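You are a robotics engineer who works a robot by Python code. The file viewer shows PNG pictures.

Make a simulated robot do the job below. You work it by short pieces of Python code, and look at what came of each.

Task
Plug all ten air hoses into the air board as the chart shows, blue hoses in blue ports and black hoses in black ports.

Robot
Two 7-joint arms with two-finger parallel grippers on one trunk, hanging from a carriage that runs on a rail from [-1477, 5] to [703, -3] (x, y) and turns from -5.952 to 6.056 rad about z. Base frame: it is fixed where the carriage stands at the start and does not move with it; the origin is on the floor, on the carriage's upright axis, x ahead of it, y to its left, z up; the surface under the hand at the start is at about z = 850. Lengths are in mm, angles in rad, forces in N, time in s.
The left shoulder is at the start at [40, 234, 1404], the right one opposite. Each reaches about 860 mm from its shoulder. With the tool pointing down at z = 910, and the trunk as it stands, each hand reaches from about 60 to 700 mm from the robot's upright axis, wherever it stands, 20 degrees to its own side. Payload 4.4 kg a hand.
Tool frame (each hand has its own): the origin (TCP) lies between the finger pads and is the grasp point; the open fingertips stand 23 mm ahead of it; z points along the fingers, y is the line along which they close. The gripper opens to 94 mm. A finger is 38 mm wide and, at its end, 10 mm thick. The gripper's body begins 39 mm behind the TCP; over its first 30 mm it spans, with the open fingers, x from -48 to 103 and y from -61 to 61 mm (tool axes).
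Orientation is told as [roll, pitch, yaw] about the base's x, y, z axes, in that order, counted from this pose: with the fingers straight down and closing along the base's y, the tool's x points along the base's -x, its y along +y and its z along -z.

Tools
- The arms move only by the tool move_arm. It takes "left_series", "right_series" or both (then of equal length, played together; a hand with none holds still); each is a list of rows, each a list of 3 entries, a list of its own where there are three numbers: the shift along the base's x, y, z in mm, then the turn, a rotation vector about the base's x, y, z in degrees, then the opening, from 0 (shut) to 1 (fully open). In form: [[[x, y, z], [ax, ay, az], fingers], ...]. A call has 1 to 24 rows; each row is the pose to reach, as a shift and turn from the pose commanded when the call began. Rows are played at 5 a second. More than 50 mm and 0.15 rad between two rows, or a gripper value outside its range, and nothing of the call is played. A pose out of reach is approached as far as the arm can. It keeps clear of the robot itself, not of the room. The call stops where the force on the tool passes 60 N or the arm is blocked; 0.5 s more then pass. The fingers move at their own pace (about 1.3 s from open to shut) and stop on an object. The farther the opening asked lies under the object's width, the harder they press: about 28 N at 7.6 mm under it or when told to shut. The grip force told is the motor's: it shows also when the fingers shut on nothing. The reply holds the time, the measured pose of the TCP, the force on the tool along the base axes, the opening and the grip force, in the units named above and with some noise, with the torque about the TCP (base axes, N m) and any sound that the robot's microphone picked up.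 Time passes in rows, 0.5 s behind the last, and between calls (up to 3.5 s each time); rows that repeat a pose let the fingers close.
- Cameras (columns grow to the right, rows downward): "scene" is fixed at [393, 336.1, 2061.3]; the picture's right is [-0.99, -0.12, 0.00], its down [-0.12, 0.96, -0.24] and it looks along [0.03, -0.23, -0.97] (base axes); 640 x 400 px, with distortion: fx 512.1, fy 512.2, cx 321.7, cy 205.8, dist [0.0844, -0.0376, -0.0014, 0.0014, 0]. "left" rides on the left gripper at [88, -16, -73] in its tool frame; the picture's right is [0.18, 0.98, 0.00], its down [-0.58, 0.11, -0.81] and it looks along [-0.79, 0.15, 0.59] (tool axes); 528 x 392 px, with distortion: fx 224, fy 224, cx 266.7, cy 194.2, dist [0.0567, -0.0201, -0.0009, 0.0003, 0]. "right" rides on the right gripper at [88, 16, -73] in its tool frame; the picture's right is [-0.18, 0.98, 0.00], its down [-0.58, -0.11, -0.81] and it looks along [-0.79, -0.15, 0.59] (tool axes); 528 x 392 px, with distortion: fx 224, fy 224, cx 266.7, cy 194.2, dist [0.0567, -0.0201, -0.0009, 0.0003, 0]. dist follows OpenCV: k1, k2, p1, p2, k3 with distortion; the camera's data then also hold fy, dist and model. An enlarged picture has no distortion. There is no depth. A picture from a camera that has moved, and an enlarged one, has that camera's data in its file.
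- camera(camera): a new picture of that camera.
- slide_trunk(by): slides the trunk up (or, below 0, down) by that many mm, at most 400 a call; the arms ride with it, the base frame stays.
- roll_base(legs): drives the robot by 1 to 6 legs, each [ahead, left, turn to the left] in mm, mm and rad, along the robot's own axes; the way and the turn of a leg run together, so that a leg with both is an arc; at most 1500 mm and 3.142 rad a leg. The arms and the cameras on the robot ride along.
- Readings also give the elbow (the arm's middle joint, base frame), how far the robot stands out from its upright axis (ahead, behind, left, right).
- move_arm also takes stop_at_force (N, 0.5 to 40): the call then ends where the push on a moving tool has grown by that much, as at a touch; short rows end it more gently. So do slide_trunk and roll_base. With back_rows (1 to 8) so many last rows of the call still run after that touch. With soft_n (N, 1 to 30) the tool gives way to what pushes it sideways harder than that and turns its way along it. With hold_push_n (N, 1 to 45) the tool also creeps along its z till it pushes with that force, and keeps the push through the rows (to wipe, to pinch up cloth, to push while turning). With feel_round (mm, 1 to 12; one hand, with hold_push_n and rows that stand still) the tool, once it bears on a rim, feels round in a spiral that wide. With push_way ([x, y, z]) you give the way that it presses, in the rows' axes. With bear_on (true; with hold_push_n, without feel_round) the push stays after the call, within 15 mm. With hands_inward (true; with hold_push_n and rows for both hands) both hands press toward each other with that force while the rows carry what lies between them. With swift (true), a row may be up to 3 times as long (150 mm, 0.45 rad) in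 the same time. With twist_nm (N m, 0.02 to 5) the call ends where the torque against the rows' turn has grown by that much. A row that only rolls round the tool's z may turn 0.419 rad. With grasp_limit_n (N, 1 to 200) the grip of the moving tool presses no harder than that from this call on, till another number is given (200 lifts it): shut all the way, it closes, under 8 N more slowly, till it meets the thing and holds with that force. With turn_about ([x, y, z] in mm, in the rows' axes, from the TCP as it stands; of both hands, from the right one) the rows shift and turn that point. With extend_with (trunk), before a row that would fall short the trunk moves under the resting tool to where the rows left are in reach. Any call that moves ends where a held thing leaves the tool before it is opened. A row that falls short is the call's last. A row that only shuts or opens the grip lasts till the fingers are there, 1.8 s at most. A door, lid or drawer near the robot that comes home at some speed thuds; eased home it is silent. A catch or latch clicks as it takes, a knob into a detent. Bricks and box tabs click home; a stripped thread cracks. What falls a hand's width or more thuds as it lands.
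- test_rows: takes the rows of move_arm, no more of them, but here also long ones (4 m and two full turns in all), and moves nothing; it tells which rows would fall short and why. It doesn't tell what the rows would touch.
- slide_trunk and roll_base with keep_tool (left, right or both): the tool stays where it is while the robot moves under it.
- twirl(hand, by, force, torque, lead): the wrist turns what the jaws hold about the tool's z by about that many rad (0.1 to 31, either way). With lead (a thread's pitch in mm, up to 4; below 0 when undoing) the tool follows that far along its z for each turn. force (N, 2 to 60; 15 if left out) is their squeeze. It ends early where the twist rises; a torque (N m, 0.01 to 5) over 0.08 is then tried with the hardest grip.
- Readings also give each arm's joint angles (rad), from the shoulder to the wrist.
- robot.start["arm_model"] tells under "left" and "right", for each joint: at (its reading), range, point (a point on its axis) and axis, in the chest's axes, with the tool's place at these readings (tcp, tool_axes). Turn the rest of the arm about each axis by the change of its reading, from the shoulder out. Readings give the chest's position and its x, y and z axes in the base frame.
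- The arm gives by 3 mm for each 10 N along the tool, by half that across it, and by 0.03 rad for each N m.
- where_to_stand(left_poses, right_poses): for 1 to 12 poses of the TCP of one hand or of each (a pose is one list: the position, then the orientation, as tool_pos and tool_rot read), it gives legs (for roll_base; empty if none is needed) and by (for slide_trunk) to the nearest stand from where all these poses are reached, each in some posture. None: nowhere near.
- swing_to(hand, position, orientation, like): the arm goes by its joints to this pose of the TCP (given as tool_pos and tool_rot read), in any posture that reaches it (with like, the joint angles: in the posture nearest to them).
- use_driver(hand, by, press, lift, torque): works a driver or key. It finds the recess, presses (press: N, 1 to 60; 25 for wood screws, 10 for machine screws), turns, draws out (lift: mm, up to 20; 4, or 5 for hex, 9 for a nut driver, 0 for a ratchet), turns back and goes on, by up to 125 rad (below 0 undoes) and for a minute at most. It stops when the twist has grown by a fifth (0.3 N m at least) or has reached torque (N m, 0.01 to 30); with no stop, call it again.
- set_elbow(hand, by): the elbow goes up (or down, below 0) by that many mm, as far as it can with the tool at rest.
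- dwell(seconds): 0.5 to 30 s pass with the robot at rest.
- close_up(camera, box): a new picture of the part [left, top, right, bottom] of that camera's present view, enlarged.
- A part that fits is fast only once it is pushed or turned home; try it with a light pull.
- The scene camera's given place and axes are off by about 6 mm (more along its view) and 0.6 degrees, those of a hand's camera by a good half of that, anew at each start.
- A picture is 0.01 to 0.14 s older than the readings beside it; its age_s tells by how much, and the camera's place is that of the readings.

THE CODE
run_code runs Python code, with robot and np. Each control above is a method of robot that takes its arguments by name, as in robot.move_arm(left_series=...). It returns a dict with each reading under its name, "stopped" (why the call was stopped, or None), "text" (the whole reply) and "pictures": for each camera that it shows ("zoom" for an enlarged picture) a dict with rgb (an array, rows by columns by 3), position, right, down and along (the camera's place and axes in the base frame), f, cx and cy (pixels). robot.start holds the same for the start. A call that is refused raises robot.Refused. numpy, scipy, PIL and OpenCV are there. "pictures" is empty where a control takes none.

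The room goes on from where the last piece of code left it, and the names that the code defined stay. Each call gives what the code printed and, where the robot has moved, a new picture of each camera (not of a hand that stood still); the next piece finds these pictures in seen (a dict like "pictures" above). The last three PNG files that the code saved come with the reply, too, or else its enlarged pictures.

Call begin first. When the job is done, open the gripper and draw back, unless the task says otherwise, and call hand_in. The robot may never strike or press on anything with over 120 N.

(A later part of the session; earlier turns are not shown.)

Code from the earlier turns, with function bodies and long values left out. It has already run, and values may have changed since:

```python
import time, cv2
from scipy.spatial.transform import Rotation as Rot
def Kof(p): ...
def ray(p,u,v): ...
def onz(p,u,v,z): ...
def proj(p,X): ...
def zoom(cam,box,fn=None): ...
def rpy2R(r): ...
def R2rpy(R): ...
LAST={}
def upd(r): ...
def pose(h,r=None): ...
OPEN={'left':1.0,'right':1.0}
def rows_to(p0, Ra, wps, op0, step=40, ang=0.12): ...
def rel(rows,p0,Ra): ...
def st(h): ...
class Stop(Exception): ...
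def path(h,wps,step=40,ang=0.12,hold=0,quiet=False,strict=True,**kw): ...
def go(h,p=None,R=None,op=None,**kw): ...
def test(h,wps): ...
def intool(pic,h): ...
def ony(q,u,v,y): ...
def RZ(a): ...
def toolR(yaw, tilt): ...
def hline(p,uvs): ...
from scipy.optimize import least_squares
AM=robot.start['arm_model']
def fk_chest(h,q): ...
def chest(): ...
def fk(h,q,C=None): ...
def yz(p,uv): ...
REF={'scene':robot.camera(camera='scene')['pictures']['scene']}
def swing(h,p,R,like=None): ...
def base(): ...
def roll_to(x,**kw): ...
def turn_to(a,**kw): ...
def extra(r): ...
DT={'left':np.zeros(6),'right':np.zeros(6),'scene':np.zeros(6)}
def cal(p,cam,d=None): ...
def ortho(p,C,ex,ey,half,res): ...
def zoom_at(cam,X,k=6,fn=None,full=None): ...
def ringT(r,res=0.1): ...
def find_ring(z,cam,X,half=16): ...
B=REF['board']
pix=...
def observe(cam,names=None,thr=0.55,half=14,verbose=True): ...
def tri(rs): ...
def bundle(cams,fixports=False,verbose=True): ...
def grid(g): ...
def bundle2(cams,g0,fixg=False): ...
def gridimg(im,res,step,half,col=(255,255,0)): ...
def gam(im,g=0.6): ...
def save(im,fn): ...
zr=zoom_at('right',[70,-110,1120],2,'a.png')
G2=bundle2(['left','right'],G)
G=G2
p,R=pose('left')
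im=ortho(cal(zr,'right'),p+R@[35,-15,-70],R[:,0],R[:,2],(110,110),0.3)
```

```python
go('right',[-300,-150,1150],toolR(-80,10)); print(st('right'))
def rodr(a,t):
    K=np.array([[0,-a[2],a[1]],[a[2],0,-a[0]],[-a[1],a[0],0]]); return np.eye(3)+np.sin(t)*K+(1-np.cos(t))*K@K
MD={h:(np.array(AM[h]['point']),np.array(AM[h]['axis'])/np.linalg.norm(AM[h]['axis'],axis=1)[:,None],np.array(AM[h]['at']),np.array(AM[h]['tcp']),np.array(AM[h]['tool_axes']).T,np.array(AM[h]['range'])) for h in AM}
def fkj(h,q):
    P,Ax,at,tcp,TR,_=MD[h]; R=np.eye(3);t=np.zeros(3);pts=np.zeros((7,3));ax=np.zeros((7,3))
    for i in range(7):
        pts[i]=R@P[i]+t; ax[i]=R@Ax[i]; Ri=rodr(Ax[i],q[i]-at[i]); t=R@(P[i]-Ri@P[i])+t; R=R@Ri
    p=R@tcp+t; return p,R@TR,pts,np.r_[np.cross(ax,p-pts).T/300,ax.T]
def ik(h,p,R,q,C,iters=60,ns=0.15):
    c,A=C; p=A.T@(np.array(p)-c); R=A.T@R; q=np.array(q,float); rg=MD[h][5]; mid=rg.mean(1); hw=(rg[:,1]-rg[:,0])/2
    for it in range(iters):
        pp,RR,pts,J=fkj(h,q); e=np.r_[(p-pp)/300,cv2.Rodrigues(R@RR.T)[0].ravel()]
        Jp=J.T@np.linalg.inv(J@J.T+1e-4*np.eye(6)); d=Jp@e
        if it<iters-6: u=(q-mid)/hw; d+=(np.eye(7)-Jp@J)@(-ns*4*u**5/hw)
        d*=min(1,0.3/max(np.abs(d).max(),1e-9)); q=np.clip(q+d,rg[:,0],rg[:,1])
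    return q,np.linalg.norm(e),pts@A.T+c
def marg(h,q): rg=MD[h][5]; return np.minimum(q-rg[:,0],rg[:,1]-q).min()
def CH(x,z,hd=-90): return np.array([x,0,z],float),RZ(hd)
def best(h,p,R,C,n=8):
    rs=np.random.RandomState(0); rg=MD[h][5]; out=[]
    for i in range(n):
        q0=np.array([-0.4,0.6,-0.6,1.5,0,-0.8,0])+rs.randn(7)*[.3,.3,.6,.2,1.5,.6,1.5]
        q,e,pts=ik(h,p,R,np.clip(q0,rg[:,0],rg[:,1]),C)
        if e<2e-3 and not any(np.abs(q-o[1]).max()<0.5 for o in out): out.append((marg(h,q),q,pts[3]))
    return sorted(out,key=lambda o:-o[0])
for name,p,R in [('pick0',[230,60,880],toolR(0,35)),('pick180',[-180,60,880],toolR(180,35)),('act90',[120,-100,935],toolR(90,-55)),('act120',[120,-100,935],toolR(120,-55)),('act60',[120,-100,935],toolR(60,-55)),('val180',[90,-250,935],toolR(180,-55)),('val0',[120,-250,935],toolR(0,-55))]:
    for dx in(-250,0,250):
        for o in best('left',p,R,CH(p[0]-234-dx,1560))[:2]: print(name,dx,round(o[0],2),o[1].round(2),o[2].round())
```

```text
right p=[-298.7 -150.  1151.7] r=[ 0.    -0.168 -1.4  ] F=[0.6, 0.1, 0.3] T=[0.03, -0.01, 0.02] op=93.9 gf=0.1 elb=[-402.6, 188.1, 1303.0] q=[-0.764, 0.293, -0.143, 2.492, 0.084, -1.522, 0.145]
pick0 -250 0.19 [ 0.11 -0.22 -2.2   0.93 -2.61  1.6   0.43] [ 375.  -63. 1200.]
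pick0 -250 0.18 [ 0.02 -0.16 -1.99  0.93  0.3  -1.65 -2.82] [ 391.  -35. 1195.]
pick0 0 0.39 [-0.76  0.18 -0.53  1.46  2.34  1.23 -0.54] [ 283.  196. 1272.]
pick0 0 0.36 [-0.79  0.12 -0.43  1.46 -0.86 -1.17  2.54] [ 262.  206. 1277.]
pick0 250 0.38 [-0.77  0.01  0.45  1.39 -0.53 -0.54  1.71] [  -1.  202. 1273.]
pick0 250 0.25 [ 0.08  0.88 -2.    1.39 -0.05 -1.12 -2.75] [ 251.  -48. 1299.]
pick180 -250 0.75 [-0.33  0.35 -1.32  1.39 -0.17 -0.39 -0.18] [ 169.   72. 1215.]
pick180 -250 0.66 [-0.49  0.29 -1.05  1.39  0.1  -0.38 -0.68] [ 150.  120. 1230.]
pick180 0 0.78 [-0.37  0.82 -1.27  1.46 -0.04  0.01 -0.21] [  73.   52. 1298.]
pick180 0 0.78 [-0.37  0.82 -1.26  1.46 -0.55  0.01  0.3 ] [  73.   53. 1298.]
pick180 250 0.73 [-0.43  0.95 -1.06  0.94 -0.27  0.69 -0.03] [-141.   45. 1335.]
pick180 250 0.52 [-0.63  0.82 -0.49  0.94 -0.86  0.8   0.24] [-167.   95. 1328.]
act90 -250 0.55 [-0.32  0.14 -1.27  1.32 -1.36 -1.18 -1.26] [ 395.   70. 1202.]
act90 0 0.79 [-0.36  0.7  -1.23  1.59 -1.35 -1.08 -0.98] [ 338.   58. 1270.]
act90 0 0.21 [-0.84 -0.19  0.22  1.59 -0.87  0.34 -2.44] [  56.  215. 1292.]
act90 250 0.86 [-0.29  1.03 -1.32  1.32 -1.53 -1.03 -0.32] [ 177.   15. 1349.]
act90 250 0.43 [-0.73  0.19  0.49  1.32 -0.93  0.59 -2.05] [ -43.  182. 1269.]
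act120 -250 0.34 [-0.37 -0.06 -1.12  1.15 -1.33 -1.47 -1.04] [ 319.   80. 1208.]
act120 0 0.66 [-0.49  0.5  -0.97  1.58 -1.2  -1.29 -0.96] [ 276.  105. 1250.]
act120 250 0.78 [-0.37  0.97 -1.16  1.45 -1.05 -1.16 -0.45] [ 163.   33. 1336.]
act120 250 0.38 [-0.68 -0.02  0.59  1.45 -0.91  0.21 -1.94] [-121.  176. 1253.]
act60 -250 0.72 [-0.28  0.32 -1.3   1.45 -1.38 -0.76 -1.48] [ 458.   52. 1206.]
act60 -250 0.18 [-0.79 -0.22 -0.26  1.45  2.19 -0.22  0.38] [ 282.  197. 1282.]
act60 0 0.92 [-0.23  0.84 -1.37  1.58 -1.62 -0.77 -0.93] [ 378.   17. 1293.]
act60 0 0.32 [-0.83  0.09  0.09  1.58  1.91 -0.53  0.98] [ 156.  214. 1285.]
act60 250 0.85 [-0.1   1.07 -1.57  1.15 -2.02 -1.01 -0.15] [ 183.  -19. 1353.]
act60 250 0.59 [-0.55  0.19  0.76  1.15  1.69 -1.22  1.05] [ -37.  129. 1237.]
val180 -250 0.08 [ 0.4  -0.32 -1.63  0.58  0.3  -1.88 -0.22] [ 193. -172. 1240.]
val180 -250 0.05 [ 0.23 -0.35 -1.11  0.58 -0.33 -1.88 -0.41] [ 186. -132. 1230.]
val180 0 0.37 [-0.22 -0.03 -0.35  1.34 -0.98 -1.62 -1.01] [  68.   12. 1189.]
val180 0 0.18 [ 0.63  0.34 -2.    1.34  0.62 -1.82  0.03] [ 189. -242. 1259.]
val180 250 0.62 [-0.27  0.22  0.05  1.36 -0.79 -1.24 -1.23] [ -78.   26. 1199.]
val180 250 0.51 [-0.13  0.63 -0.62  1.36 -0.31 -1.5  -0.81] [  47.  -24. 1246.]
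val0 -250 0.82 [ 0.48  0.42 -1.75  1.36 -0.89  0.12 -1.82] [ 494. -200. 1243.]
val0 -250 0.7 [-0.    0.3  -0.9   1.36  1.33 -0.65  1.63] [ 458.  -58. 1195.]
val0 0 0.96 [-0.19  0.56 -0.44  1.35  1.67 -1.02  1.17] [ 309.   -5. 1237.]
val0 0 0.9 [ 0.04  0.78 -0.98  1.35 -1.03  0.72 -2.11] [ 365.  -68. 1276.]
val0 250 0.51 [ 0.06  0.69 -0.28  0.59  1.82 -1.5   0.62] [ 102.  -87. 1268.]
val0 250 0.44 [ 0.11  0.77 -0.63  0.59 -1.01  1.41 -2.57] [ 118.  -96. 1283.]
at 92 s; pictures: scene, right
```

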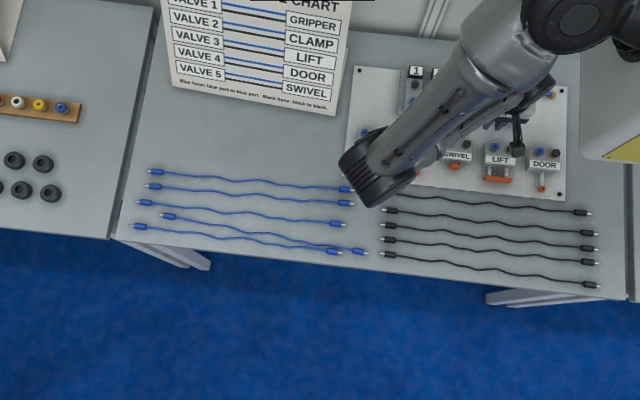

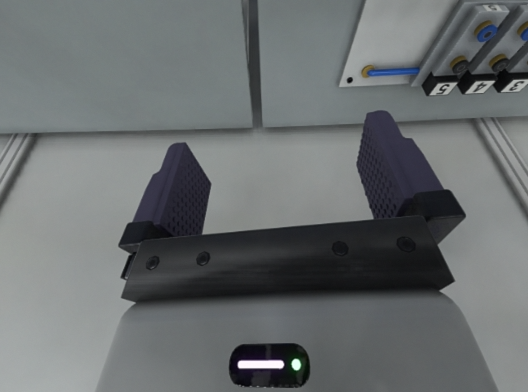

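```python
G[4:]=[58,45,95,104,19,0,0]; G[2]=902.3; PORT=grid(G)
obs=[]
for k in PORT:
    X0=onz(B,*pix[k],PORT[k][2]); m,Y,r=find_ring(B,'scene',X0,4)
    if m>0.5: obs.append((k,proj(B,Y)))
def rs(d): return np.r_[np.concatenate([proj(cal(B,'scene',d),PORT[k])-uv for k,uv in obs])/0.3,d[:3]/6,d[3:]/0.01]
s=least_squares(rs,np.zeros(6)); DT['scene']=s.x; print(len(obs),s.x,np.abs(s.fun[:-6]*0.3).max())
Bb=cal(REF['blue'],'scene'); Bk=cal(REF['black'],'scene')
for n,p,L in(('blue',Bb,[((513,129),(536,131)),((511,159),(535,162)),((492,207),(515,210)),((544,271),(567,276)),((483,271),(507,275)),((84,88),(61,86)),((79,122),(56,120)),((58,158),(34,156)),((111,190),(88,187)),((45,213),(22,210))]),('black',Bk,[((47,84),(19,81)),((60,131),(32,128)),((56,172),(28,170)),((55,211),(26,209)),((56,251),(28,249)),((563,137),(591,141)),((581,191),(609,195)),((581,233),(609,237)),((582,270),(611,273)),((586,331),(615,335))])):
    for a,b in L:
        A_=onz(p,*a,856.5);B_=onz(p,*b,856.5); print(n,A_[:2].round(1),round(np.degrees(np.arctan2(*(B_-A_)[1::-1]))))
for uv in[(172,85),(335,114),(112,238),(628,300),(160,8)]: print(onz(cal(REF['scene'],'scene'),*uv,850))
```

```text
20 [ 0.131 -2.352 -5.93  -0.007  0.012  0.004] 0.13072357802971624
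blue [361.1   4.4] -179
blue [359.8  37.3] 179
blue [374.2  90.9] 179
blue [313.6 151.8] 174
blue [376.3 159. ] 177
blue [820.6  12.3] 1
blue [818.9  50. ] 2
blue [833.4  91.2] 2
blue [772.1 118.7] -1
blue [835.6 150.7] -1
black [257.3   0.8] 0
black [242.2  42.3] 0
black [242.7  79.5] 2
black [240.7 114.2] 3
black [237.  149.1] 2
black [-202.4   -3.8] 178
black [-218.2   43.4] 178
black [-218.1   80.9] 178
black [-218.8  113.4] -179
black [-222.1  165.9] 179
[ 827.48  -220.844  850.   ]
[ 406.095 -192.933  850.   ]
[897.526 184.53  850.   ]
[-310.373  189.389  850.   ]
[ 894.637 -431.2    850.   ]
at 92 s; pictures: none, as the robot has not moved
```

```python
TZ=849.7
def plug_pts(Rp):
    # plug frame: z along the stem, origin at the front face of the hex
    an=np.arange(6)*np.pi/3; hexp=lambda r,s:np.c_[r*np.cos(an),r*np.sin(an),np.full(6,s)]
    a2=np.arange(24)*np.pi/12; cyl=lambda r,s:np.c_[r*np.cos(a2),r*np.sin(a2),np.full(24,s)]
    return [np.r_[hexp(7.9,0),hexp(7.9,-24),hexp(4.9,-28)],np.r_[cyl(3.5,0),cyl(3.5,11),cyl(2.3,13)],np.r_[cyl(3.3,-27),cyl(4.5,-60)]]
PP=plug_pts(None)
def pj(p,X):
    X=X-p['position']; z=X@p['along']; return np.c_[X@p['right']/z*p['f']+p['cx'],X@p['down']/z*p['f']+p['cy']]
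def hull(uv): return cv2.convexHull(uv.astype('f4'),returnPoints=False)[:,0]
def inside(poly,uv,m): return np.array([cv2.pointPolygonTest(poly.astype('f4'),(float(u),float(v)),True)>-m for u,v in uv])
def edge_samples(p,o,Rp,occ=(),sp=5,stem=True):
    UV=[pj(p,P@Rp.T+o) for P in PP]; H=[hull(u) for u in UV]; M=[];N=[]
    for b in ((0,1) if stem else (0,)):
        h=H[b]; c=UV[b][h].mean(0); m=[];nn=[]
        for i,j in zip(h,np.roll(h,-1)):
            d=UV[b][j]-UV[b][i]; L=np.linalg.norm(d); n=np.array([d[1],-d[0]])/max(L,1e-6)
            if n@(UV[b][i]-c)<0: n=-n
            k=max(1,int(L/sp))
            if L<2: continue
            for t in (np.arange(k)+.5)/k: m.append(PP[b][i]*(1-t)+PP[b][j]*t); nn.append(n)
        m=np.array(m);nn=np.array(nn); uv=pj(p,m@Rp.T+o); ok=np.ones(len(m),bool)
        for b2 in range(3):
            if b2!=b: ok&=~inside(UV[b2][H[b2]],uv,3)
        for oc in occ: ok&=~oc(m@Rp.T+o)
        Hh,W=p['rgb'].shape[:2]; ok&=(uv[:,0]>4)&(uv[:,0]<W-5)&(uv[:,1]>4)&(uv[:,1]<Hh-5)
        M.append(m[ok]);N.append(nn[ok])
    return np.concatenate(M),np.concatenate(N)
def search(img,uv,n,w):
    t=np.arange(-w,w+.01,.5); X=uv[:,None,:]+n[:,None,:]*t[None,:,None]
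    v=cv2.remap(img,X[...,0].astype('f4'),X[...,1].astype('f4'),cv2.INTER_LINEAR,borderMode=cv2.BORDER_REPLICATE)
    g=np.linalg.norm(v[:,4:]-v[:,:-4],axis=2); tt=t[2:-2]; gw=g*np.exp(-0.5*(tt/w/1.0)**2); i=gw.argmax(1)
    return tt[i],g[np.arange(len(i)),i]
def fit_plug(pics,par,x0,prior=None,occs=None,ws=(25,16,10,6,4,4),stem=True,gmin=12):
    x=np.array(x0,float); imgs=[cv2.GaussianBlur(gam(p['rgb'],0.7).astype('f4'),(0,0),1.0) for p in pics]
    for w in ws:
        D=[]
        for k,(p,img) in enumerate(zip(pics,imgs)):
            o,Rp=par(x); m,n=edge_samples(p,o,Rp,occs[k] if occs else (),stem=stem); uv=pj(p,m@Rp.T+o); t,g=search(img,uv,n,w); ok=g>gmin
            D.append((p,m[ok],n[ok],(uv+n*t[:,None])[ok],len(m)))
        def res(y):
            o,Rp=par(y); r=[((pj(p,m@Rp.T+o)-q)*n).sum(1) for p,m,n,q,_ in D]
            return np.concatenate(r+([prior(y)] if prior else []))
        s=least_squares(res,x,loss='cauchy',f_scale=max(1,w/5),x_scale='jac'); x=s.x
    nn=sum(len(d[1]) for d in D); r=s.fun[:nn]
    return x,dict(n=nn,tot=sum(d[4] for d in D),inl=float((np.abs(r)<1.5).sum()/max(1,sum(d[4] for d in D)))),D
def draw_plug(p,o,Rp,D=None,g=0.7):
    im=gam(p['rgb'],g).copy()
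    for P in PP[:2]:
        uv=pj(p,P@Rp.T+o); cv2.polylines(im,[np.round(uv[hull(uv)]*16).astype('i4')],True,(255,255,0),1,cv2.LINE_AA,4)
    if D is not None:
        for q in D[3]: cv2.circle(im,(int(round(q[0])),int(round(q[1]))),1,(255,0,0),-1)
    return im
def lyingR(psi,roll=0,pitch=0):
    return RZ(psi)@Rot.from_euler('y',pitch,degrees=True).as_matrix()@np.array([[0,0,1.],[1,0,0],[0,1,0]])@RZ(roll)
def fit_lying(pics,c,psi,z=None,coarse=True):
    z=z or TZ+6.85
    def par(x): Rp=lyingR(x[2]); return np.array([x[0],x[1],z])+Rp[:,2]*12,Rp
    x0=np.array([c[0],c[1],psi],float)
    if coarse:
        p=pics[0]; im=ortho(p,[c[0],c[1],z],[1,0,0],[0,1,0],32,0.4).astype('f4'); dark=(im[:,:,0]<0.62*np.median(im[:,:,0])).astype('f4'); bst=(-1e9,)
        g=np.arange(-50,51)*0.4; X,Y=np.meshgrid(g,g)
        for a in psi+np.arange(-30,31,5):
            s_=X*np.cos(np.radians(a))+Y*np.sin(np.radians(a)); t=-X*np.sin(np.radians(a))+Y*np.cos(np.radians(a))
            T=np.where((s_>-14)&(s_<12)&(abs(t)<7.5),1.,np.where((s_>-14)&(s_<17)&(abs(t)<12),-1.,0)).astype('f4')
            _,m,_,(i,j)=cv2.minMaxLoc(cv2.matchTemplate(dark,T,cv2.TM_CCORR))
            if m>bst[0]: bst=(m,i,j,a)
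        x0=np.array([c[0]+(bst[1]-30)*0.4,c[1]+(bst[2]-30)*0.4,bst[3]])
    x,info,D=fit_plug(pics,par,x0,ws=(14,10,6,4,4))
    return x,info,draw_plug(pics[0],*par(x),D[0])
roll_to(-190)
go('left',[200,-60,1060],toolR(-60,0),op=0.5); go('left',[300,5,950],toolR(0,0)); upd(robot.dwell(seconds=0.5)); print(st('left'))
z=cal(zoom_at('left',[257,1,857],4),'left')
x,info,im=fit_lying([z],[257,1],0); print(x,info); save(im,'a.png')
```

```text
roll [-196.2     -0.1     -1.574] 
left p=[298.1   3.3 943.7] r=[ 0.    -0.002 -0.005] F=[0.8, 0.2, 0.3] T=[0.01, -0.05, 0.01] op=47.1 gf=0.1 elb=[274.7, 176.6, 1386.6] q=[-0.934, 0.675, 0.003, 1.552, 0.691, -0.623, 1.552]
Traceback (most recent call last):
  File "code26", line 75, in <module>
    x,info,im=fit_lying([z],[257,1],0); print(x,info); save(im,'a.png')
              ~~~~~~~~~^^^^^^^^^^^^^^^
  File "code26", line 70, in fit_lying
    x,info,D=fit_plug(pics,par,x0,ws=(14,10,6,4,4))
             ~~~~~~~~^^^^^^^^^^^^^^^^^^^^^^^^^^^^^^
  File "code26", line 40, in fit_plug
    o,Rp=par(x); m,n=edge_samples(p,o,Rp,occs[k] if occs else (),stem=stem); uv=pj(p,m@Rp.T+o); t,g=search(img,uv,n,w); ok=g>gmin
                                                                                                    ~~~~~~^^^^^^^^^^^^
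  File "code26", line 32, in search
    v=cv2.remap(img,X[...,0].astype('f4'),X[...,1].astype('f4'),cv2.INTER_LINEAR,borderMode=cv2.BORDER_REPLICATE)
cv2.error: OpenCV(4.12.0) /io/opencv/modules/imgproc/src/imgwarp.cpp:1703: error: (-215:Assertion failed) !_map1.empty() in function 'remap'
at 98 s; pictures: scene, right, left, 324_zoom.png
```

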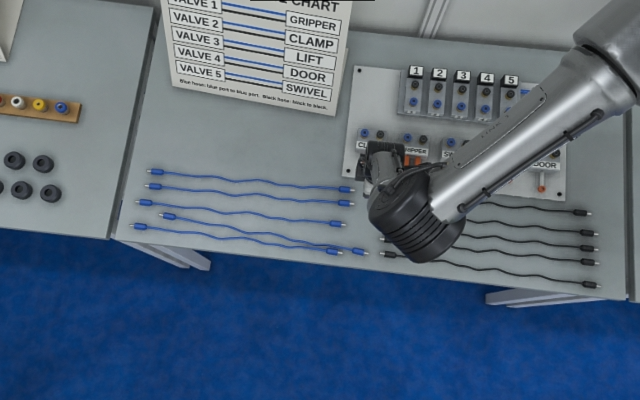

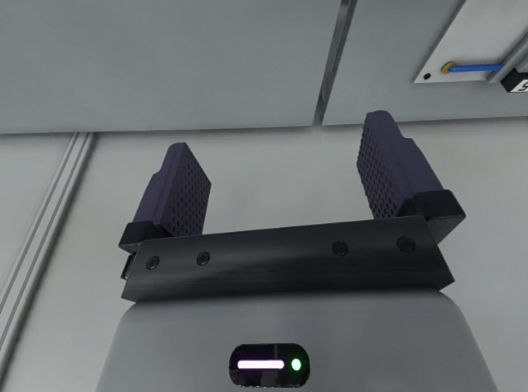

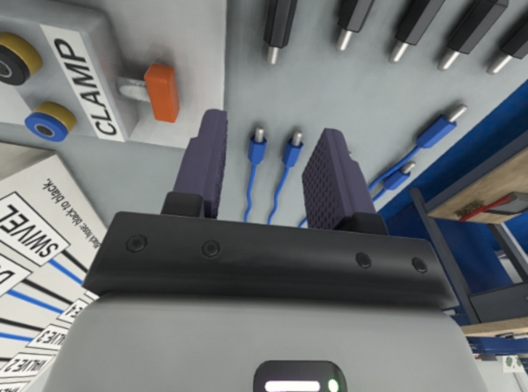

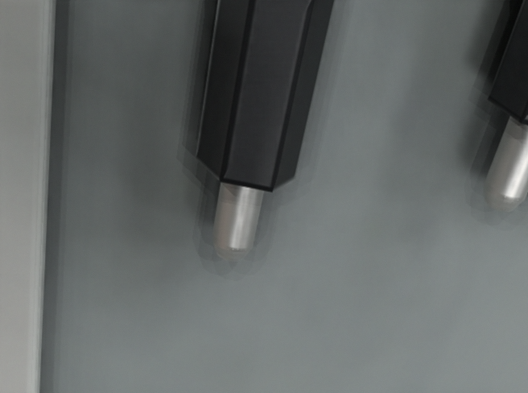

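```python
CMD={}
def sync(h,dw=0.5):
    if dw: upd(robot.dwell(seconds=dw))
    CMD[h]=pose(h)
def perr(a,b): return np.linalg.norm(a[0]-b[0]),np.linalg.norm(Rot.from_matrix(a[1]@b[1].T).as_rotvec())
def guard(h,rows):
    for p,R,o in rows:
        w=p-162*R[:,2]; c=p+R@[100,0,-80]
        if w[1]<-375 or c[1]<-425 or p[1]<-380: raise Stop(f'guard wall {p} {w} {c}')
        for X,m in((w,60),(c,20),(p,65)):
            if X[0]>400-m and X[2]<1180+m and X[1]<-180+m-max(0,(X[2]-850-m))*0.3: raise Stop(f'guard chart {p} {X}')
        if np.abs(np.array(base()[0]-w[0]))>900: raise Stop('far')
def path(h,wps,step=40,ang=0.12,hold=0,quiet=False,strict=True,chunk=24,keep=False,**kw):
    if h not in CMD: sync(h)
    e=perr(CMD[h],pose(h))
    if not keep and (e[0]>8 or e[1]>0.04): sync(h)
    p0,Ra=CMD[h]; rows=rows_to(p0,Ra,wps,OPEN[h],step,ang); rows+= [rows[-1]]*hold; guard(h,rows)
    while rows:
        ch,rows=rows[:chunk],rows[chunk:]
        r=upd(robot.move_arm(**{h+'_series':rel(ch,p0,Ra)},**kw)); OPEN[h]=ch[-1][2]
        e=extra(r)
        if e and not quiet: print('  >>',e)
        if r['stopped']:
            CMD.pop(h,None)
            if strict: print(st(h)); raise Stop(r['stopped'])
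            return r
        p0,Ra=ch[-1][0],ch[-1][1]; CMD[h]=(p0,Ra)
        if LAST[h+'_elbow'][1]<-290: print(st(h)); raise Stop('elbow near wall')
        if rows and perr(CMD[h],pose(h))[0]>15 and not keep: print(st(h)); CMD.pop(h); raise Stop('fell short')
    return r
def fine(h,p,R,tol=0.35,n=3,**kw):
    p=np.array(p,float); go(h,p,R,hold=1,**kw)
    for i in range(n):
        sync(h); e=perr(CMD[h],(p,R))
        if e[0]<tol and e[1]<0.004: break
        go(h,p,R,hold=1)
    return e
_roll_to=roll_to
def roll_to(x,**kw): _roll_to(x,**kw); CMD.clear()
print(fine('left',[245,12,930],toolR(0,0))); print(st('left'))
z=cal(zoom_at('left',[257,1,857],4),'left')
x,info,im=fit_lying([z],[257,1],0); print(x,info); save(im,'a.png')
```

```text
(np.float64(2.6702059845636996), np.float64(0.00806597202243277))
left p=[245.6  11.8 931. ] r=[-0.001  0.006  0.001] F=[0.2, -0.4, 0.3] T=[0.0, 0.01, -0.02] op=47.1 gf=0.0 elb=[239.5, 188.9, 1366.4] q=[-0.916, 0.565, -0.026, 1.588, 0.532, -0.654, 1.625]
[259.283   2.803   1.1  ] {'n': 75, 'tot': 91, 'inl': 0.6703296703296703}
at 104 s; pictures: scene, left, a.png
```

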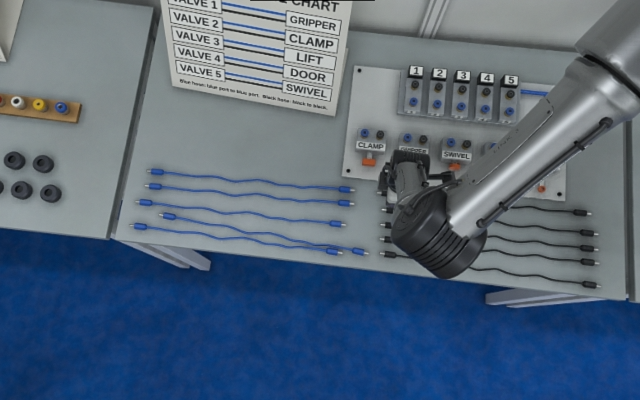

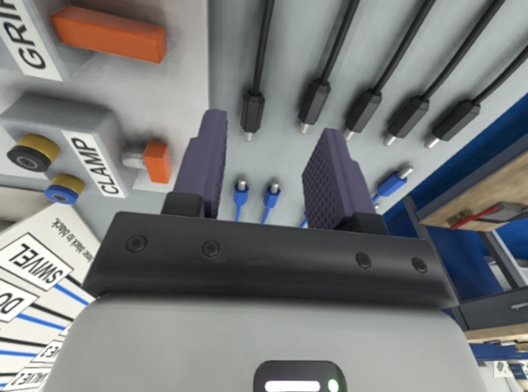

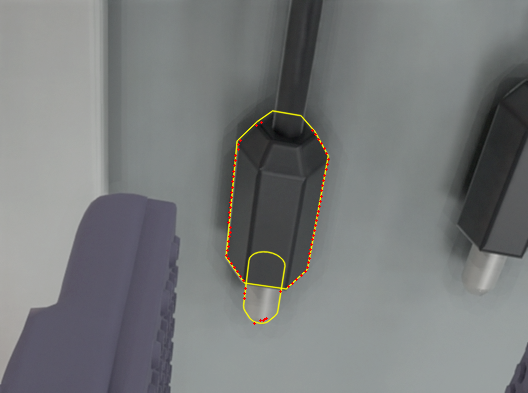

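```python
def raw(h,d,rv=(0,0,0),n=1,**kw):
    r=upd(robot.move_arm(**{h+'_series':[[list(map(float,d)),list(map(float,rv)),OPEN[h]]]*n},**kw)); return r
p0=pose('left')[0]; tot=np.zeros(3)
for d in [(0,0,0),(0,0,0),(0,0,1),(0,0,1),(0,0,1),(0,0,-1),(0,0,-1),(0,0,-1),(1,0,0),(1,0,0),(1,0,0),(-1,0,0),(-1,0,0),(-1,0,0),(0,1,0),(0,1,0),(0,-1,0),(0,-1,0)]:
    raw('left',d,n=2); tot+=d; a=pose('left')[0]-p0; q=np.array(LAST['left_joint angles']); upd(robot.dwell(seconds=1)); print(tot,a,pose('left')[0]-p0,LAST['left_tool_rot'],q,LAST['chest position'])
CMD.clear()
```

```text
[0. 0. 0.] [0.2 0.  0. ] [ 0.2 -0.1  0. ] [-0.001, 0.006, 0.003] [-0.916  0.565 -0.026  1.588  0.534 -0.654  1.625] [-194.0, 1.2, 1584.3]
[0. 0. 0.] [0.2 0.  0. ] [0.2 0.  0. ] [-0.001, 0.006, 0.003] [-0.916  0.565 -0.026  1.588  0.532 -0.654  1.625] [-194.0, 1.2, 1584.3]
[0. 0. 1.] [0.8 0.1 0.1] [0.8 0.1 0.1] [-0.001, 0.006, 0.003] [-0.92   0.567 -0.023  1.593  0.534 -0.656  1.627] [-194.0, 1.2, 1584.3]
[0. 0. 2.] [-0.3  0.5  2.7] [-0.2  0.5  2.7] [-0.001, 0.006, 0.003] [-0.925  0.567 -0.021  1.6    0.532 -0.66   1.628] [-194.0, 1.2, 1584.3]
[0. 0. 3.] [-0.2  0.5  2.7] [-0.7 -0.6  3.6] [-0.001, 0.006, 0.001] [-0.925  0.567 -0.021  1.6    0.532 -0.66   1.628] [-194.1, 1.2, 1584.3]
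[0. 0. 2.] [-0.6  0.8  1.5] [-0.6  0.8  1.5] [-0.001, 0.006, 0.003] [-0.923  0.567 -0.021  1.599  0.532 -0.66   1.627] [-194.0, 1.2, 1584.3]
[0. 0. 1.] [0.1 0.1 0.8] [0.  0.2 0.8] [-0.001, 0.006, 0.003] [-0.92   0.565 -0.023  1.595  0.532 -0.658  1.627] [-194.0, 1.2, 1584.3]
[0. 0. 0.] [0.  0.2 0.8] [0.1 0.1 0.8] [-0.001, 0.006, 0.003] [-0.92   0.565 -0.023  1.595  0.532 -0.658  1.627] [-194.0, 1.2, 1584.3]
[1. 0. 0.] [ 2.  -0.5 -0.1] [ 2.  -0.6  0. ] [-0.001, 0.006, 0.003] [-0.918  0.569 -0.024  1.588  0.538 -0.653  1.623] [-194.0, 1.2, 1584.3]
[2. 0. 0.] [ 3.  -1.3 -0.3] [ 2.9 -1.3 -0.3] [-0.001, 0.006, 0.003] [-0.918  0.571 -0.023  1.587  0.541 -0.654  1.621] [-194.0, 1.2, 1584.3]
[3. 0. 0.] [ 2.9 -1.2 -0.3] [ 2.9 -1.2 -0.3] [-0.001, 0.006, 0.003] [-0.918  0.571 -0.023  1.587  0.541 -0.654  1.621] [-194.0, 1.2, 1584.3]
[2. 0. 0.] [2.  0.3 0.2] [2.1 0.2 0.3] [-0.001, 0.006, 0.003] [-0.92   0.569 -0.023  1.588  0.538 -0.654  1.621] [-194.0, 1.2, 1584.3]
[1. 0. 0.] [ 0.7 -0.1  1.1] [ 0.8 -0.1  1. ] [-0.001, 0.006, 0.003] [-0.922  0.567 -0.021  1.595  0.534 -0.658  1.625] [-194.0, 1.2, 1584.3]
[0. 0. 0.] [0.  1.2 1.9] [0.1 1.1 1.9] [-0.001, 0.006, 0.003] [-0.922  0.564 -0.021  1.597  0.532 -0.66   1.625] [-194.0, 1.2, 1584.3]
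[0. 1. 0.] [-0.8  1.1 -0.8] [-0.9  0.9 -0.8] [-0.001, 0.006, 0.003] [-0.92   0.564 -0.023  1.592  0.532 -0.654  1.623] [-194.0, 1.2, 1584.3]
[0. 2. 0.] [1.1 1.4 1.5] [1.  1.4 1.5] [-0.001, 0.006, 0.003] [-0.922  0.564 -0.023  1.59   0.534 -0.651  1.621] [-194.0, 1.2, 1584.3]
[0. 1. 0.] [1.  1.6 0.1] [1.  1.6 0.1] [-0.001, 0.006, 0.003] [-0.92   0.564 -0.023  1.592  0.534 -0.656  1.623] [-194.0, 1.2, 1584.3]
[0. 0. 0.] [0.6 0.2 0.1] [0.7 0.2 0.1] [-0.001, 0.006, 0.003] [-0.918  0.564 -0.023  1.592  0.534 -0.658  1.623] [-194.0, 1.2, 1584.3]
at 131 s; pictures: scene
```

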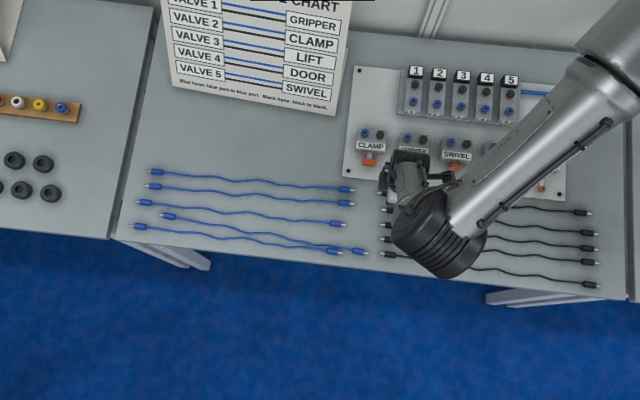

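```python
z0=cal(zoom('left',[200,70,332,168]),'left')
tot=np.zeros(3); p0=pose('left')[0]
for d in [(0,0,0),(0,.5,0),(0,.5,0),(0,.5,0),(0,.5,0),(0,.5,0),(0,-.5,0),(0,-.5,0),(0,-.5,0),(0,-.5,0),(0,-.5,0),(.5,0,0),(.5,0,0),(.5,0,0),(.5,0,0),(-.5,0,0),(-.5,0,0),(-.5,0,0),(-.5,0,0)]:
    raw('left',d,n=2); tot+=d; zz=dict(z0); zz['rgb']=zoom('left',[200,70,332,168])['rgb']
    x_,info,im=fit_lying([zz],x[:2]-tot[:2],x[2],coarse=False)
    if not tot.any() and not any(d): xr=x_
    print(tot[:2],'read',(pose('left')[0]-p0),'seen',(xr-x_)[:2].round(2),round(info['inl'],2))
```

```text
[0. 0.] read [0. 0. 0.] seen [0. 0.] 0.7
[0.  0.5] read [-0.1  0.   0. ] seen [-0.03 -0.  ] 0.71
[0. 1.] read [-0.2  0.3 -0.5] seen [-0.17  1.16] 0.67
[0.  1.5] read [-0.8  2.4  1. ] seen [-0.4   2.38] 0.68
[0. 2.] read [0.5 2.9 0.9] seen [-3.6  -0.11] 0.31
[0.  2.5] read [-0.7  4.   0.2] seen [-4.28  0.87] 0.34
[0. 2.] read [-0.6  2.6 -0.2] seen [ 3.09 -0.18] 0.24
[0.  1.5] read [-0.7  0.9 -0.3] seen [-0.54  2.1 ] 0.7
[0. 1.] read [ 0.4  2.3 -0.2] seen [-3.74 -1.6 ] 0.35
[0.  0.5] read [-0.1  0.8 -0.2] seen [0.61 1.09] 0.73
[0. 0.] read [ 0.1 -1.1 -0.2] seen [ 0.84 -0.12] 0.69
[0.5 0. ] read [ 0.1 -1.1 -0.2] seen [ 0.97 -0.09] 0.76
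[1. 0.] read [ 0.  -1.  -0.2] seen [ 0.78 -0.07] 0.78
[1.5 0. ] read [ 0.8 -0.6 -1.2] seen [1.98 0.08] 0.7
[2. 0.] read [ 1.5 -1.7  0.5] seen [ 2.58 -0.86] 0.75
[1.5 0. ] read [ 1.6 -1.6  0.4] seen [ 2.75 -0.68] 0.69
[1. 0.] read [ 0.8 -1.4 -0.4] seen [ 0.74 -0.99] 0.73
[0.5 0. ] read [ 0.9 -1.4 -0.3] seen [ 0.97 -0.97] 0.71
[0. 0.] read [ 0.7 -0.1 -0.6] seen [0.76 0.04] 0.65
at 141 s; pictures: scene, 408_zoom.png, 410_zoom.png, 412_zoom.png
```

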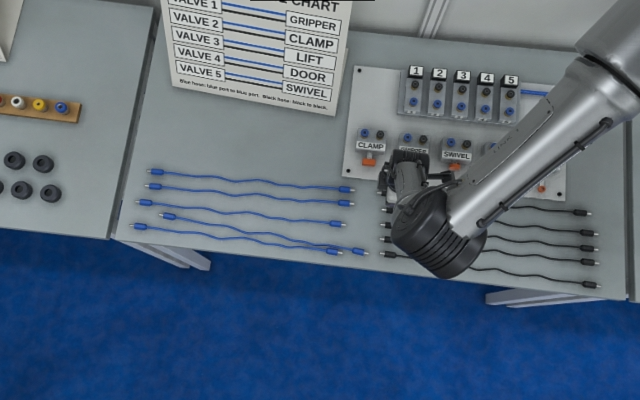

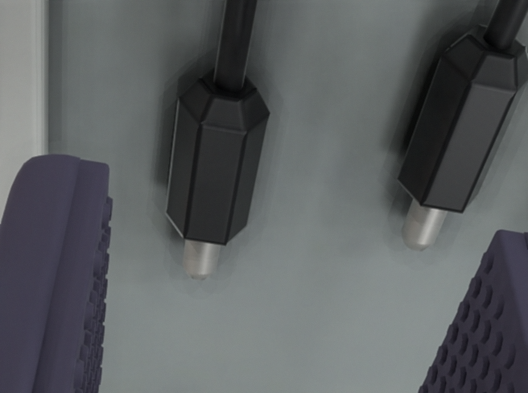

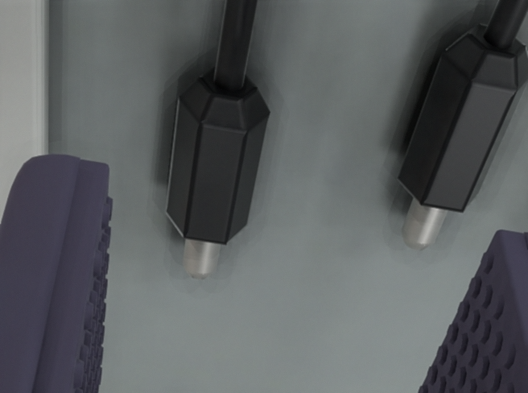

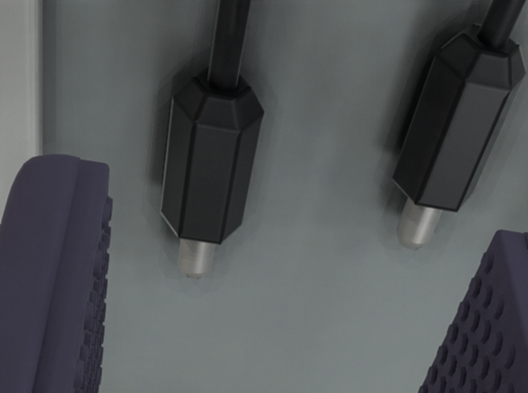

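```python
def fine(h,p,R,**kw):
    p=np.array(p,float); go(h,p,R,hold=2,**kw); e=perr(pose(h),(p,R))
    if e[0]>2.0 or e[1]>0.012:
        sync(h); go(h,p,R,hold=2); e=perr(pose(h),(p,R))
    return e
CORN=np.array([19.,0,22.]); TILT=35; SC=-22.5
def pick_pose(x,dz=0):
    R=toolR(x[2],TILT); a=np.array([np.cos(np.radians(x[2])),np.sin(np.radians(x[2])),0])
    c=np.array([x[0],x[1],TZ+dz])+a*(12+SC); return c-R@CORN,R
CMD.clear(); XP=x.copy()
p,R=pick_pose(XP,45); go('left',p,R,op=0.27)
p,R=pick_pose(XP,18); print(fine('left',p,R)); print(st('left'))
zoom_at('left',[XP[0],XP[1],857],3,'a.png');
```

```text
(np.float64(1.381609548445641), np.float64(0.003784934423553804))
left p=[251.1   1.8 897.5] r=[-0.002 -0.614  0.019] F=[-0.2, 0.9, 0.1] T=[0.01, 0.05, -0.01] op=25.1 gf=0.1 elb=[92.0, 188.0, 1292.5] q=[-0.742, 0.12, 0.182, 1.438, -0.588, -0.785, 1.981]
at 144 s; pictures: scene, left, a.png
```

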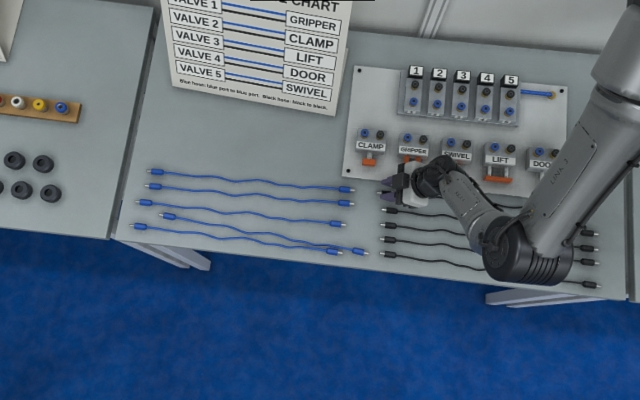

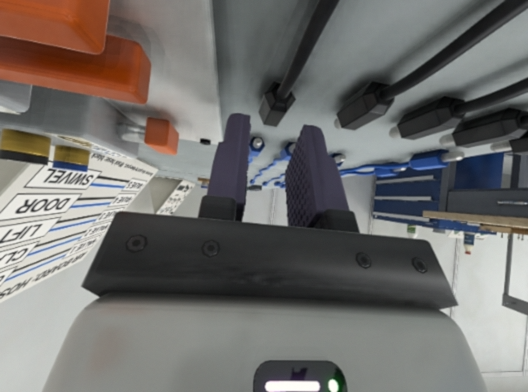

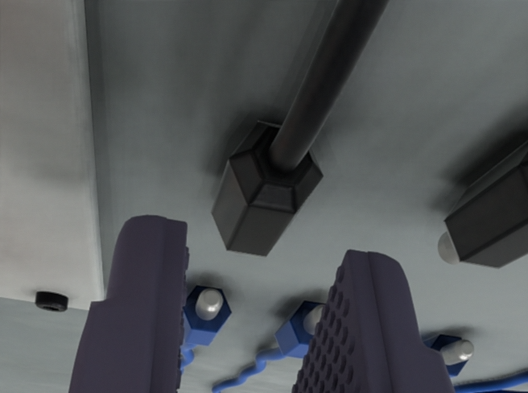

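```python
def touch(h,d,dist,step=0.5,f=3):
    p0,R=CMD[h]; d=np.array(d,float); done=0
    while done<dist:
        n=int(min(24,np.ceil((dist-done)/step)))
        r=upd(robot.move_arm(**{h+'_series':[[(d*step*(i+1)).tolist(),[0,0,0],OPEN[h]] for i in range(n)]},stop_at_force=f))
        e=extra(r)
        if r['stopped']: print('  touch:',e); CMD.pop(h,None); return True
        done+=n*step; CMD[h]=(p0+d*done,R)
        if e: print('  >>',e)
    return False
def corner(h): p,R=pose(h); return p+R@CORN
p,R=pick_pose(XP,5); go('left',p,R,step=5,hold=2,stop_at_force=5); print(corner('left'),LAST['left_ft_force'])
print(touch('left',[0,0,-1],11)); print(corner('left'),st('left'))
zoom('left',[200,70,332,168],'a.png');
```

```text
[248.947   3.502 855.472] [0.3, 0.2, -0.1]
  touch: stopped in row 11 (left hand): the force on the tool changed by as much as was asked; the commanded pose now lies on the row's line, as far along as the tool got
True
[248.747   3.302 852.172] left p=[251.6   3.4 881.1] r=[-0.002 -0.614  0.019] F=[0.4, -0.3, 0.6] T=[0.0, 0.01, -0.01] op=25.1 gf=0.1 elb=[93.3, 175.7, 1281.5] q=[-0.7, 0.127, 0.169, 1.347, -0.621, -0.749, 2.028]
at 148 s; pictures: scene, left, a.png
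```

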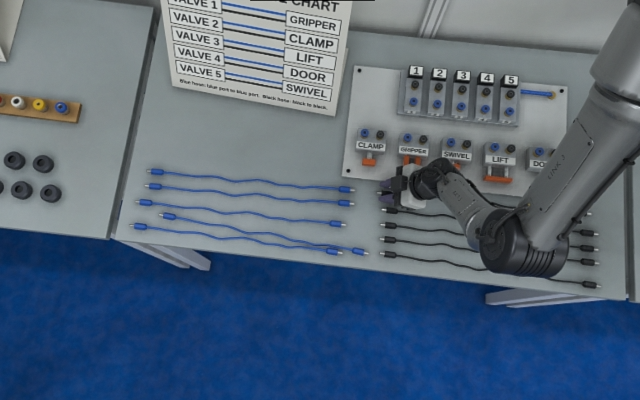

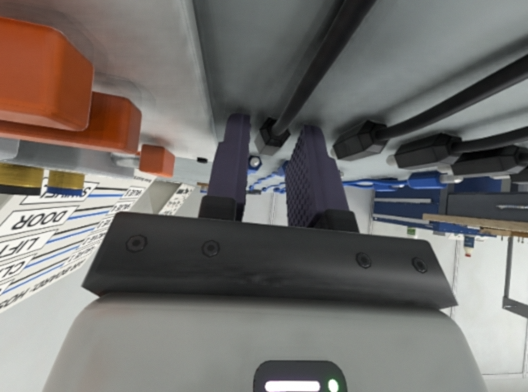

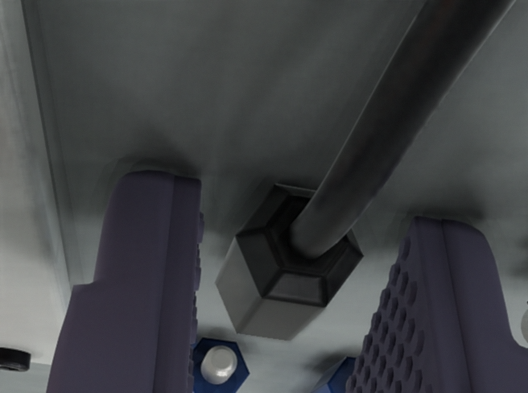

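```python
z=cal(zoom('left',[200,70,332,168]),'left'); q=intool(z,'left'); print(q['position'],ony(q,200,180,-12.55),ony(q,415,217,12.55))
def par3(x): Rp=lyingR(x[3]); return np.array(x[:3])+Rp[:,2]*12,Rp
x,info,D=fit_plug([z],par3,[XP[0],XP[1],857,XP[2]],ws=(25,16,10,6,4),stem=False); print(x,info); save(draw_plug(z,*par3(x),D[0]),'a.png')
def grip(h,op,n=8,**kw):
    OPEN[h]=op; r=raw(h,(0,0,0),n=n,**kw); e=extra(r)
    if e: print('  >>',e)
    return r
sync('left'); grip('left',0); print(st('left'))
zoom('left',[220,80,308,146],'b.png');
```

```text
[ 85.818 -18.558 -71.106] [ -0.861 -12.55   53.887] [21.251 12.55  21.825]
[259.7     2.305 856.532   0.588] {'n': 73, 'tot': 73, 'inl': 0.9315068493150684}
left p=[251.1   2.6 880. ] r=[-0.002 -0.614  0.019] F=[1.6, -0.3, 0.4] T=[0.0, 0.0, 0.0] op=14.5 gf=28.0 elb=[93.3, 175.7, 1281.5] q=[-0.7, 0.126, 0.169, 1.349, -0.623, -0.75, 2.03]
at 151 s; pictures: scene, left, a.png, b.png
```

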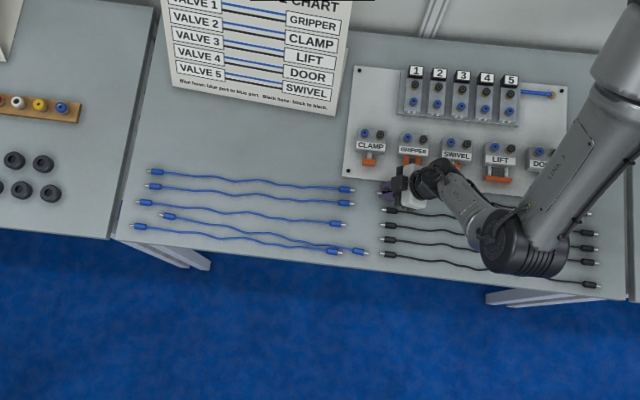

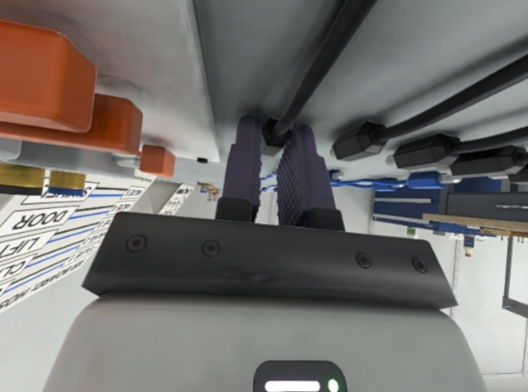

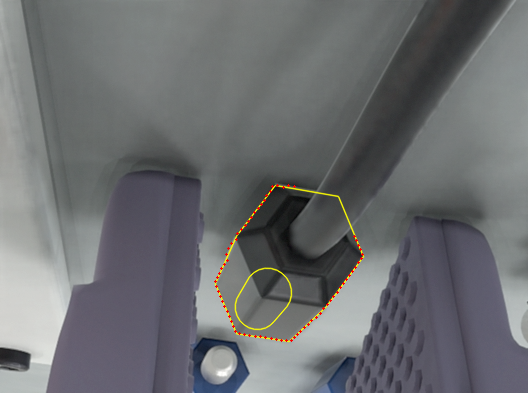

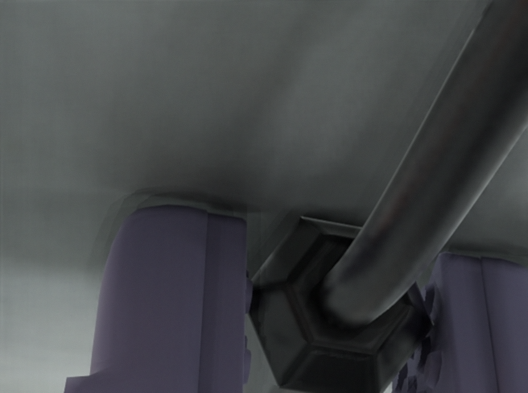

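```python
p,R=CMD['left']; go('left',p+[-3,0,25],R,step=8); go('left',p+[-30,0,110],R,step=20,hold=2); print(st('left'))
zoom('left',[230,105,318,171],'a.png')
print(test('left',[([150,0,1030],toolR(0,-55),0),([150,0,1030],toolR(90,-55),0)]))
print(test('left',[([150,0,1030],toolR(45,-10),0),([150,0,1030],toolR(90,-55),0)]))
zoom('scene',[340,110,640,298],'b.png');
```

```text
left p=[220.    3.3 990.5] r=[-0.002 -0.614  0.019] F=[-1.0, 1.4, -0.2] T=[-0.01, -0.05, 0.01] op=14.5 gf=27.7 elb=[79.0, 240.3, 1343.3] q=[-0.941, 0.094, 0.164, 1.854, -0.518, -0.99, 1.878]
every row is in reach
every row is in reach
at 154 s; pictures: scene, left, a.png, b.png
```

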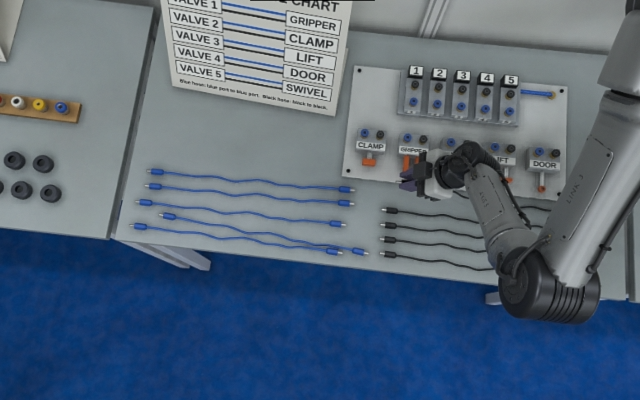

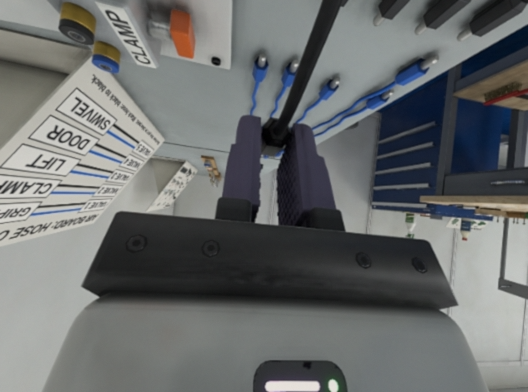

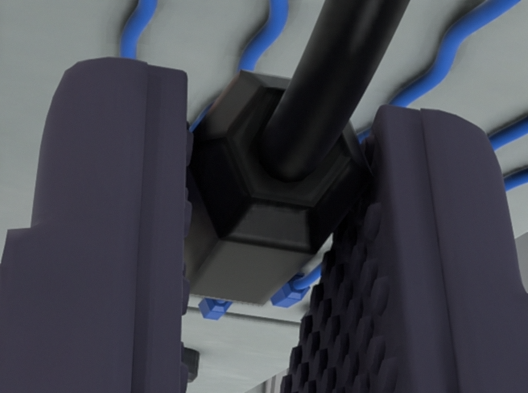

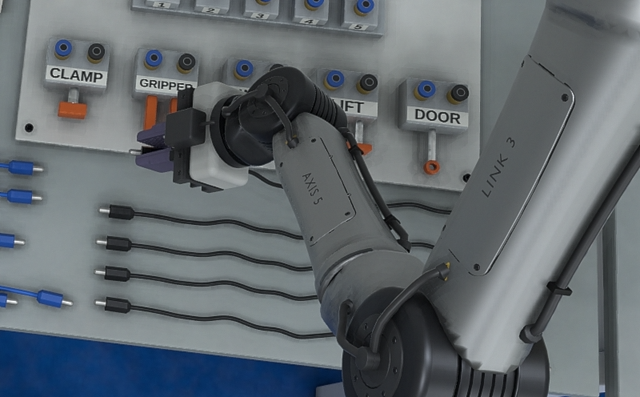

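```python
path('left',[([190,-10,1000],toolR(30,-10),None),([170,-40,1000],toolR(90,-55),None)],step=20,ang=0.08,chunk=12,hold=2); print(st('left'))
go('right',[-300,-170,1080],toolR(10,25)); upd(robot.dwell(seconds=0.5)); print(st('right'))
zoom_at('right',[100,-40,960],3,'a.png'); zoom('left',[230,105,318,171],'b.png');
```

```text
left p=[ 169.3  -43.2 1000.5] r=[-0.001  0.959  1.565] F=[-0.4, -0.6, 0.0] T=[0.0, -0.02, 0.0] op=14.5 gf=28.4 elb=[5.5, 237.2, 1334.7] q=[-0.906, -0.143, 0.546, 1.635, 1.988, -0.62, 1.112]
right p=[-300.4 -167.8 1079.9] r=[-0.002 -0.44   0.17 ] F=[-1.1, -0.1, 0.0] T=[0.03, -0.02, -0.03] op=93.9 gf=0.0 elb=[-619.2, 26.5, 1268.1] q=[-0.264, 0.592, -0.766, 2.152, 0.548, -1.255, -0.901]
at 165 s; pictures: scene, right, left, a.png, b.png
```

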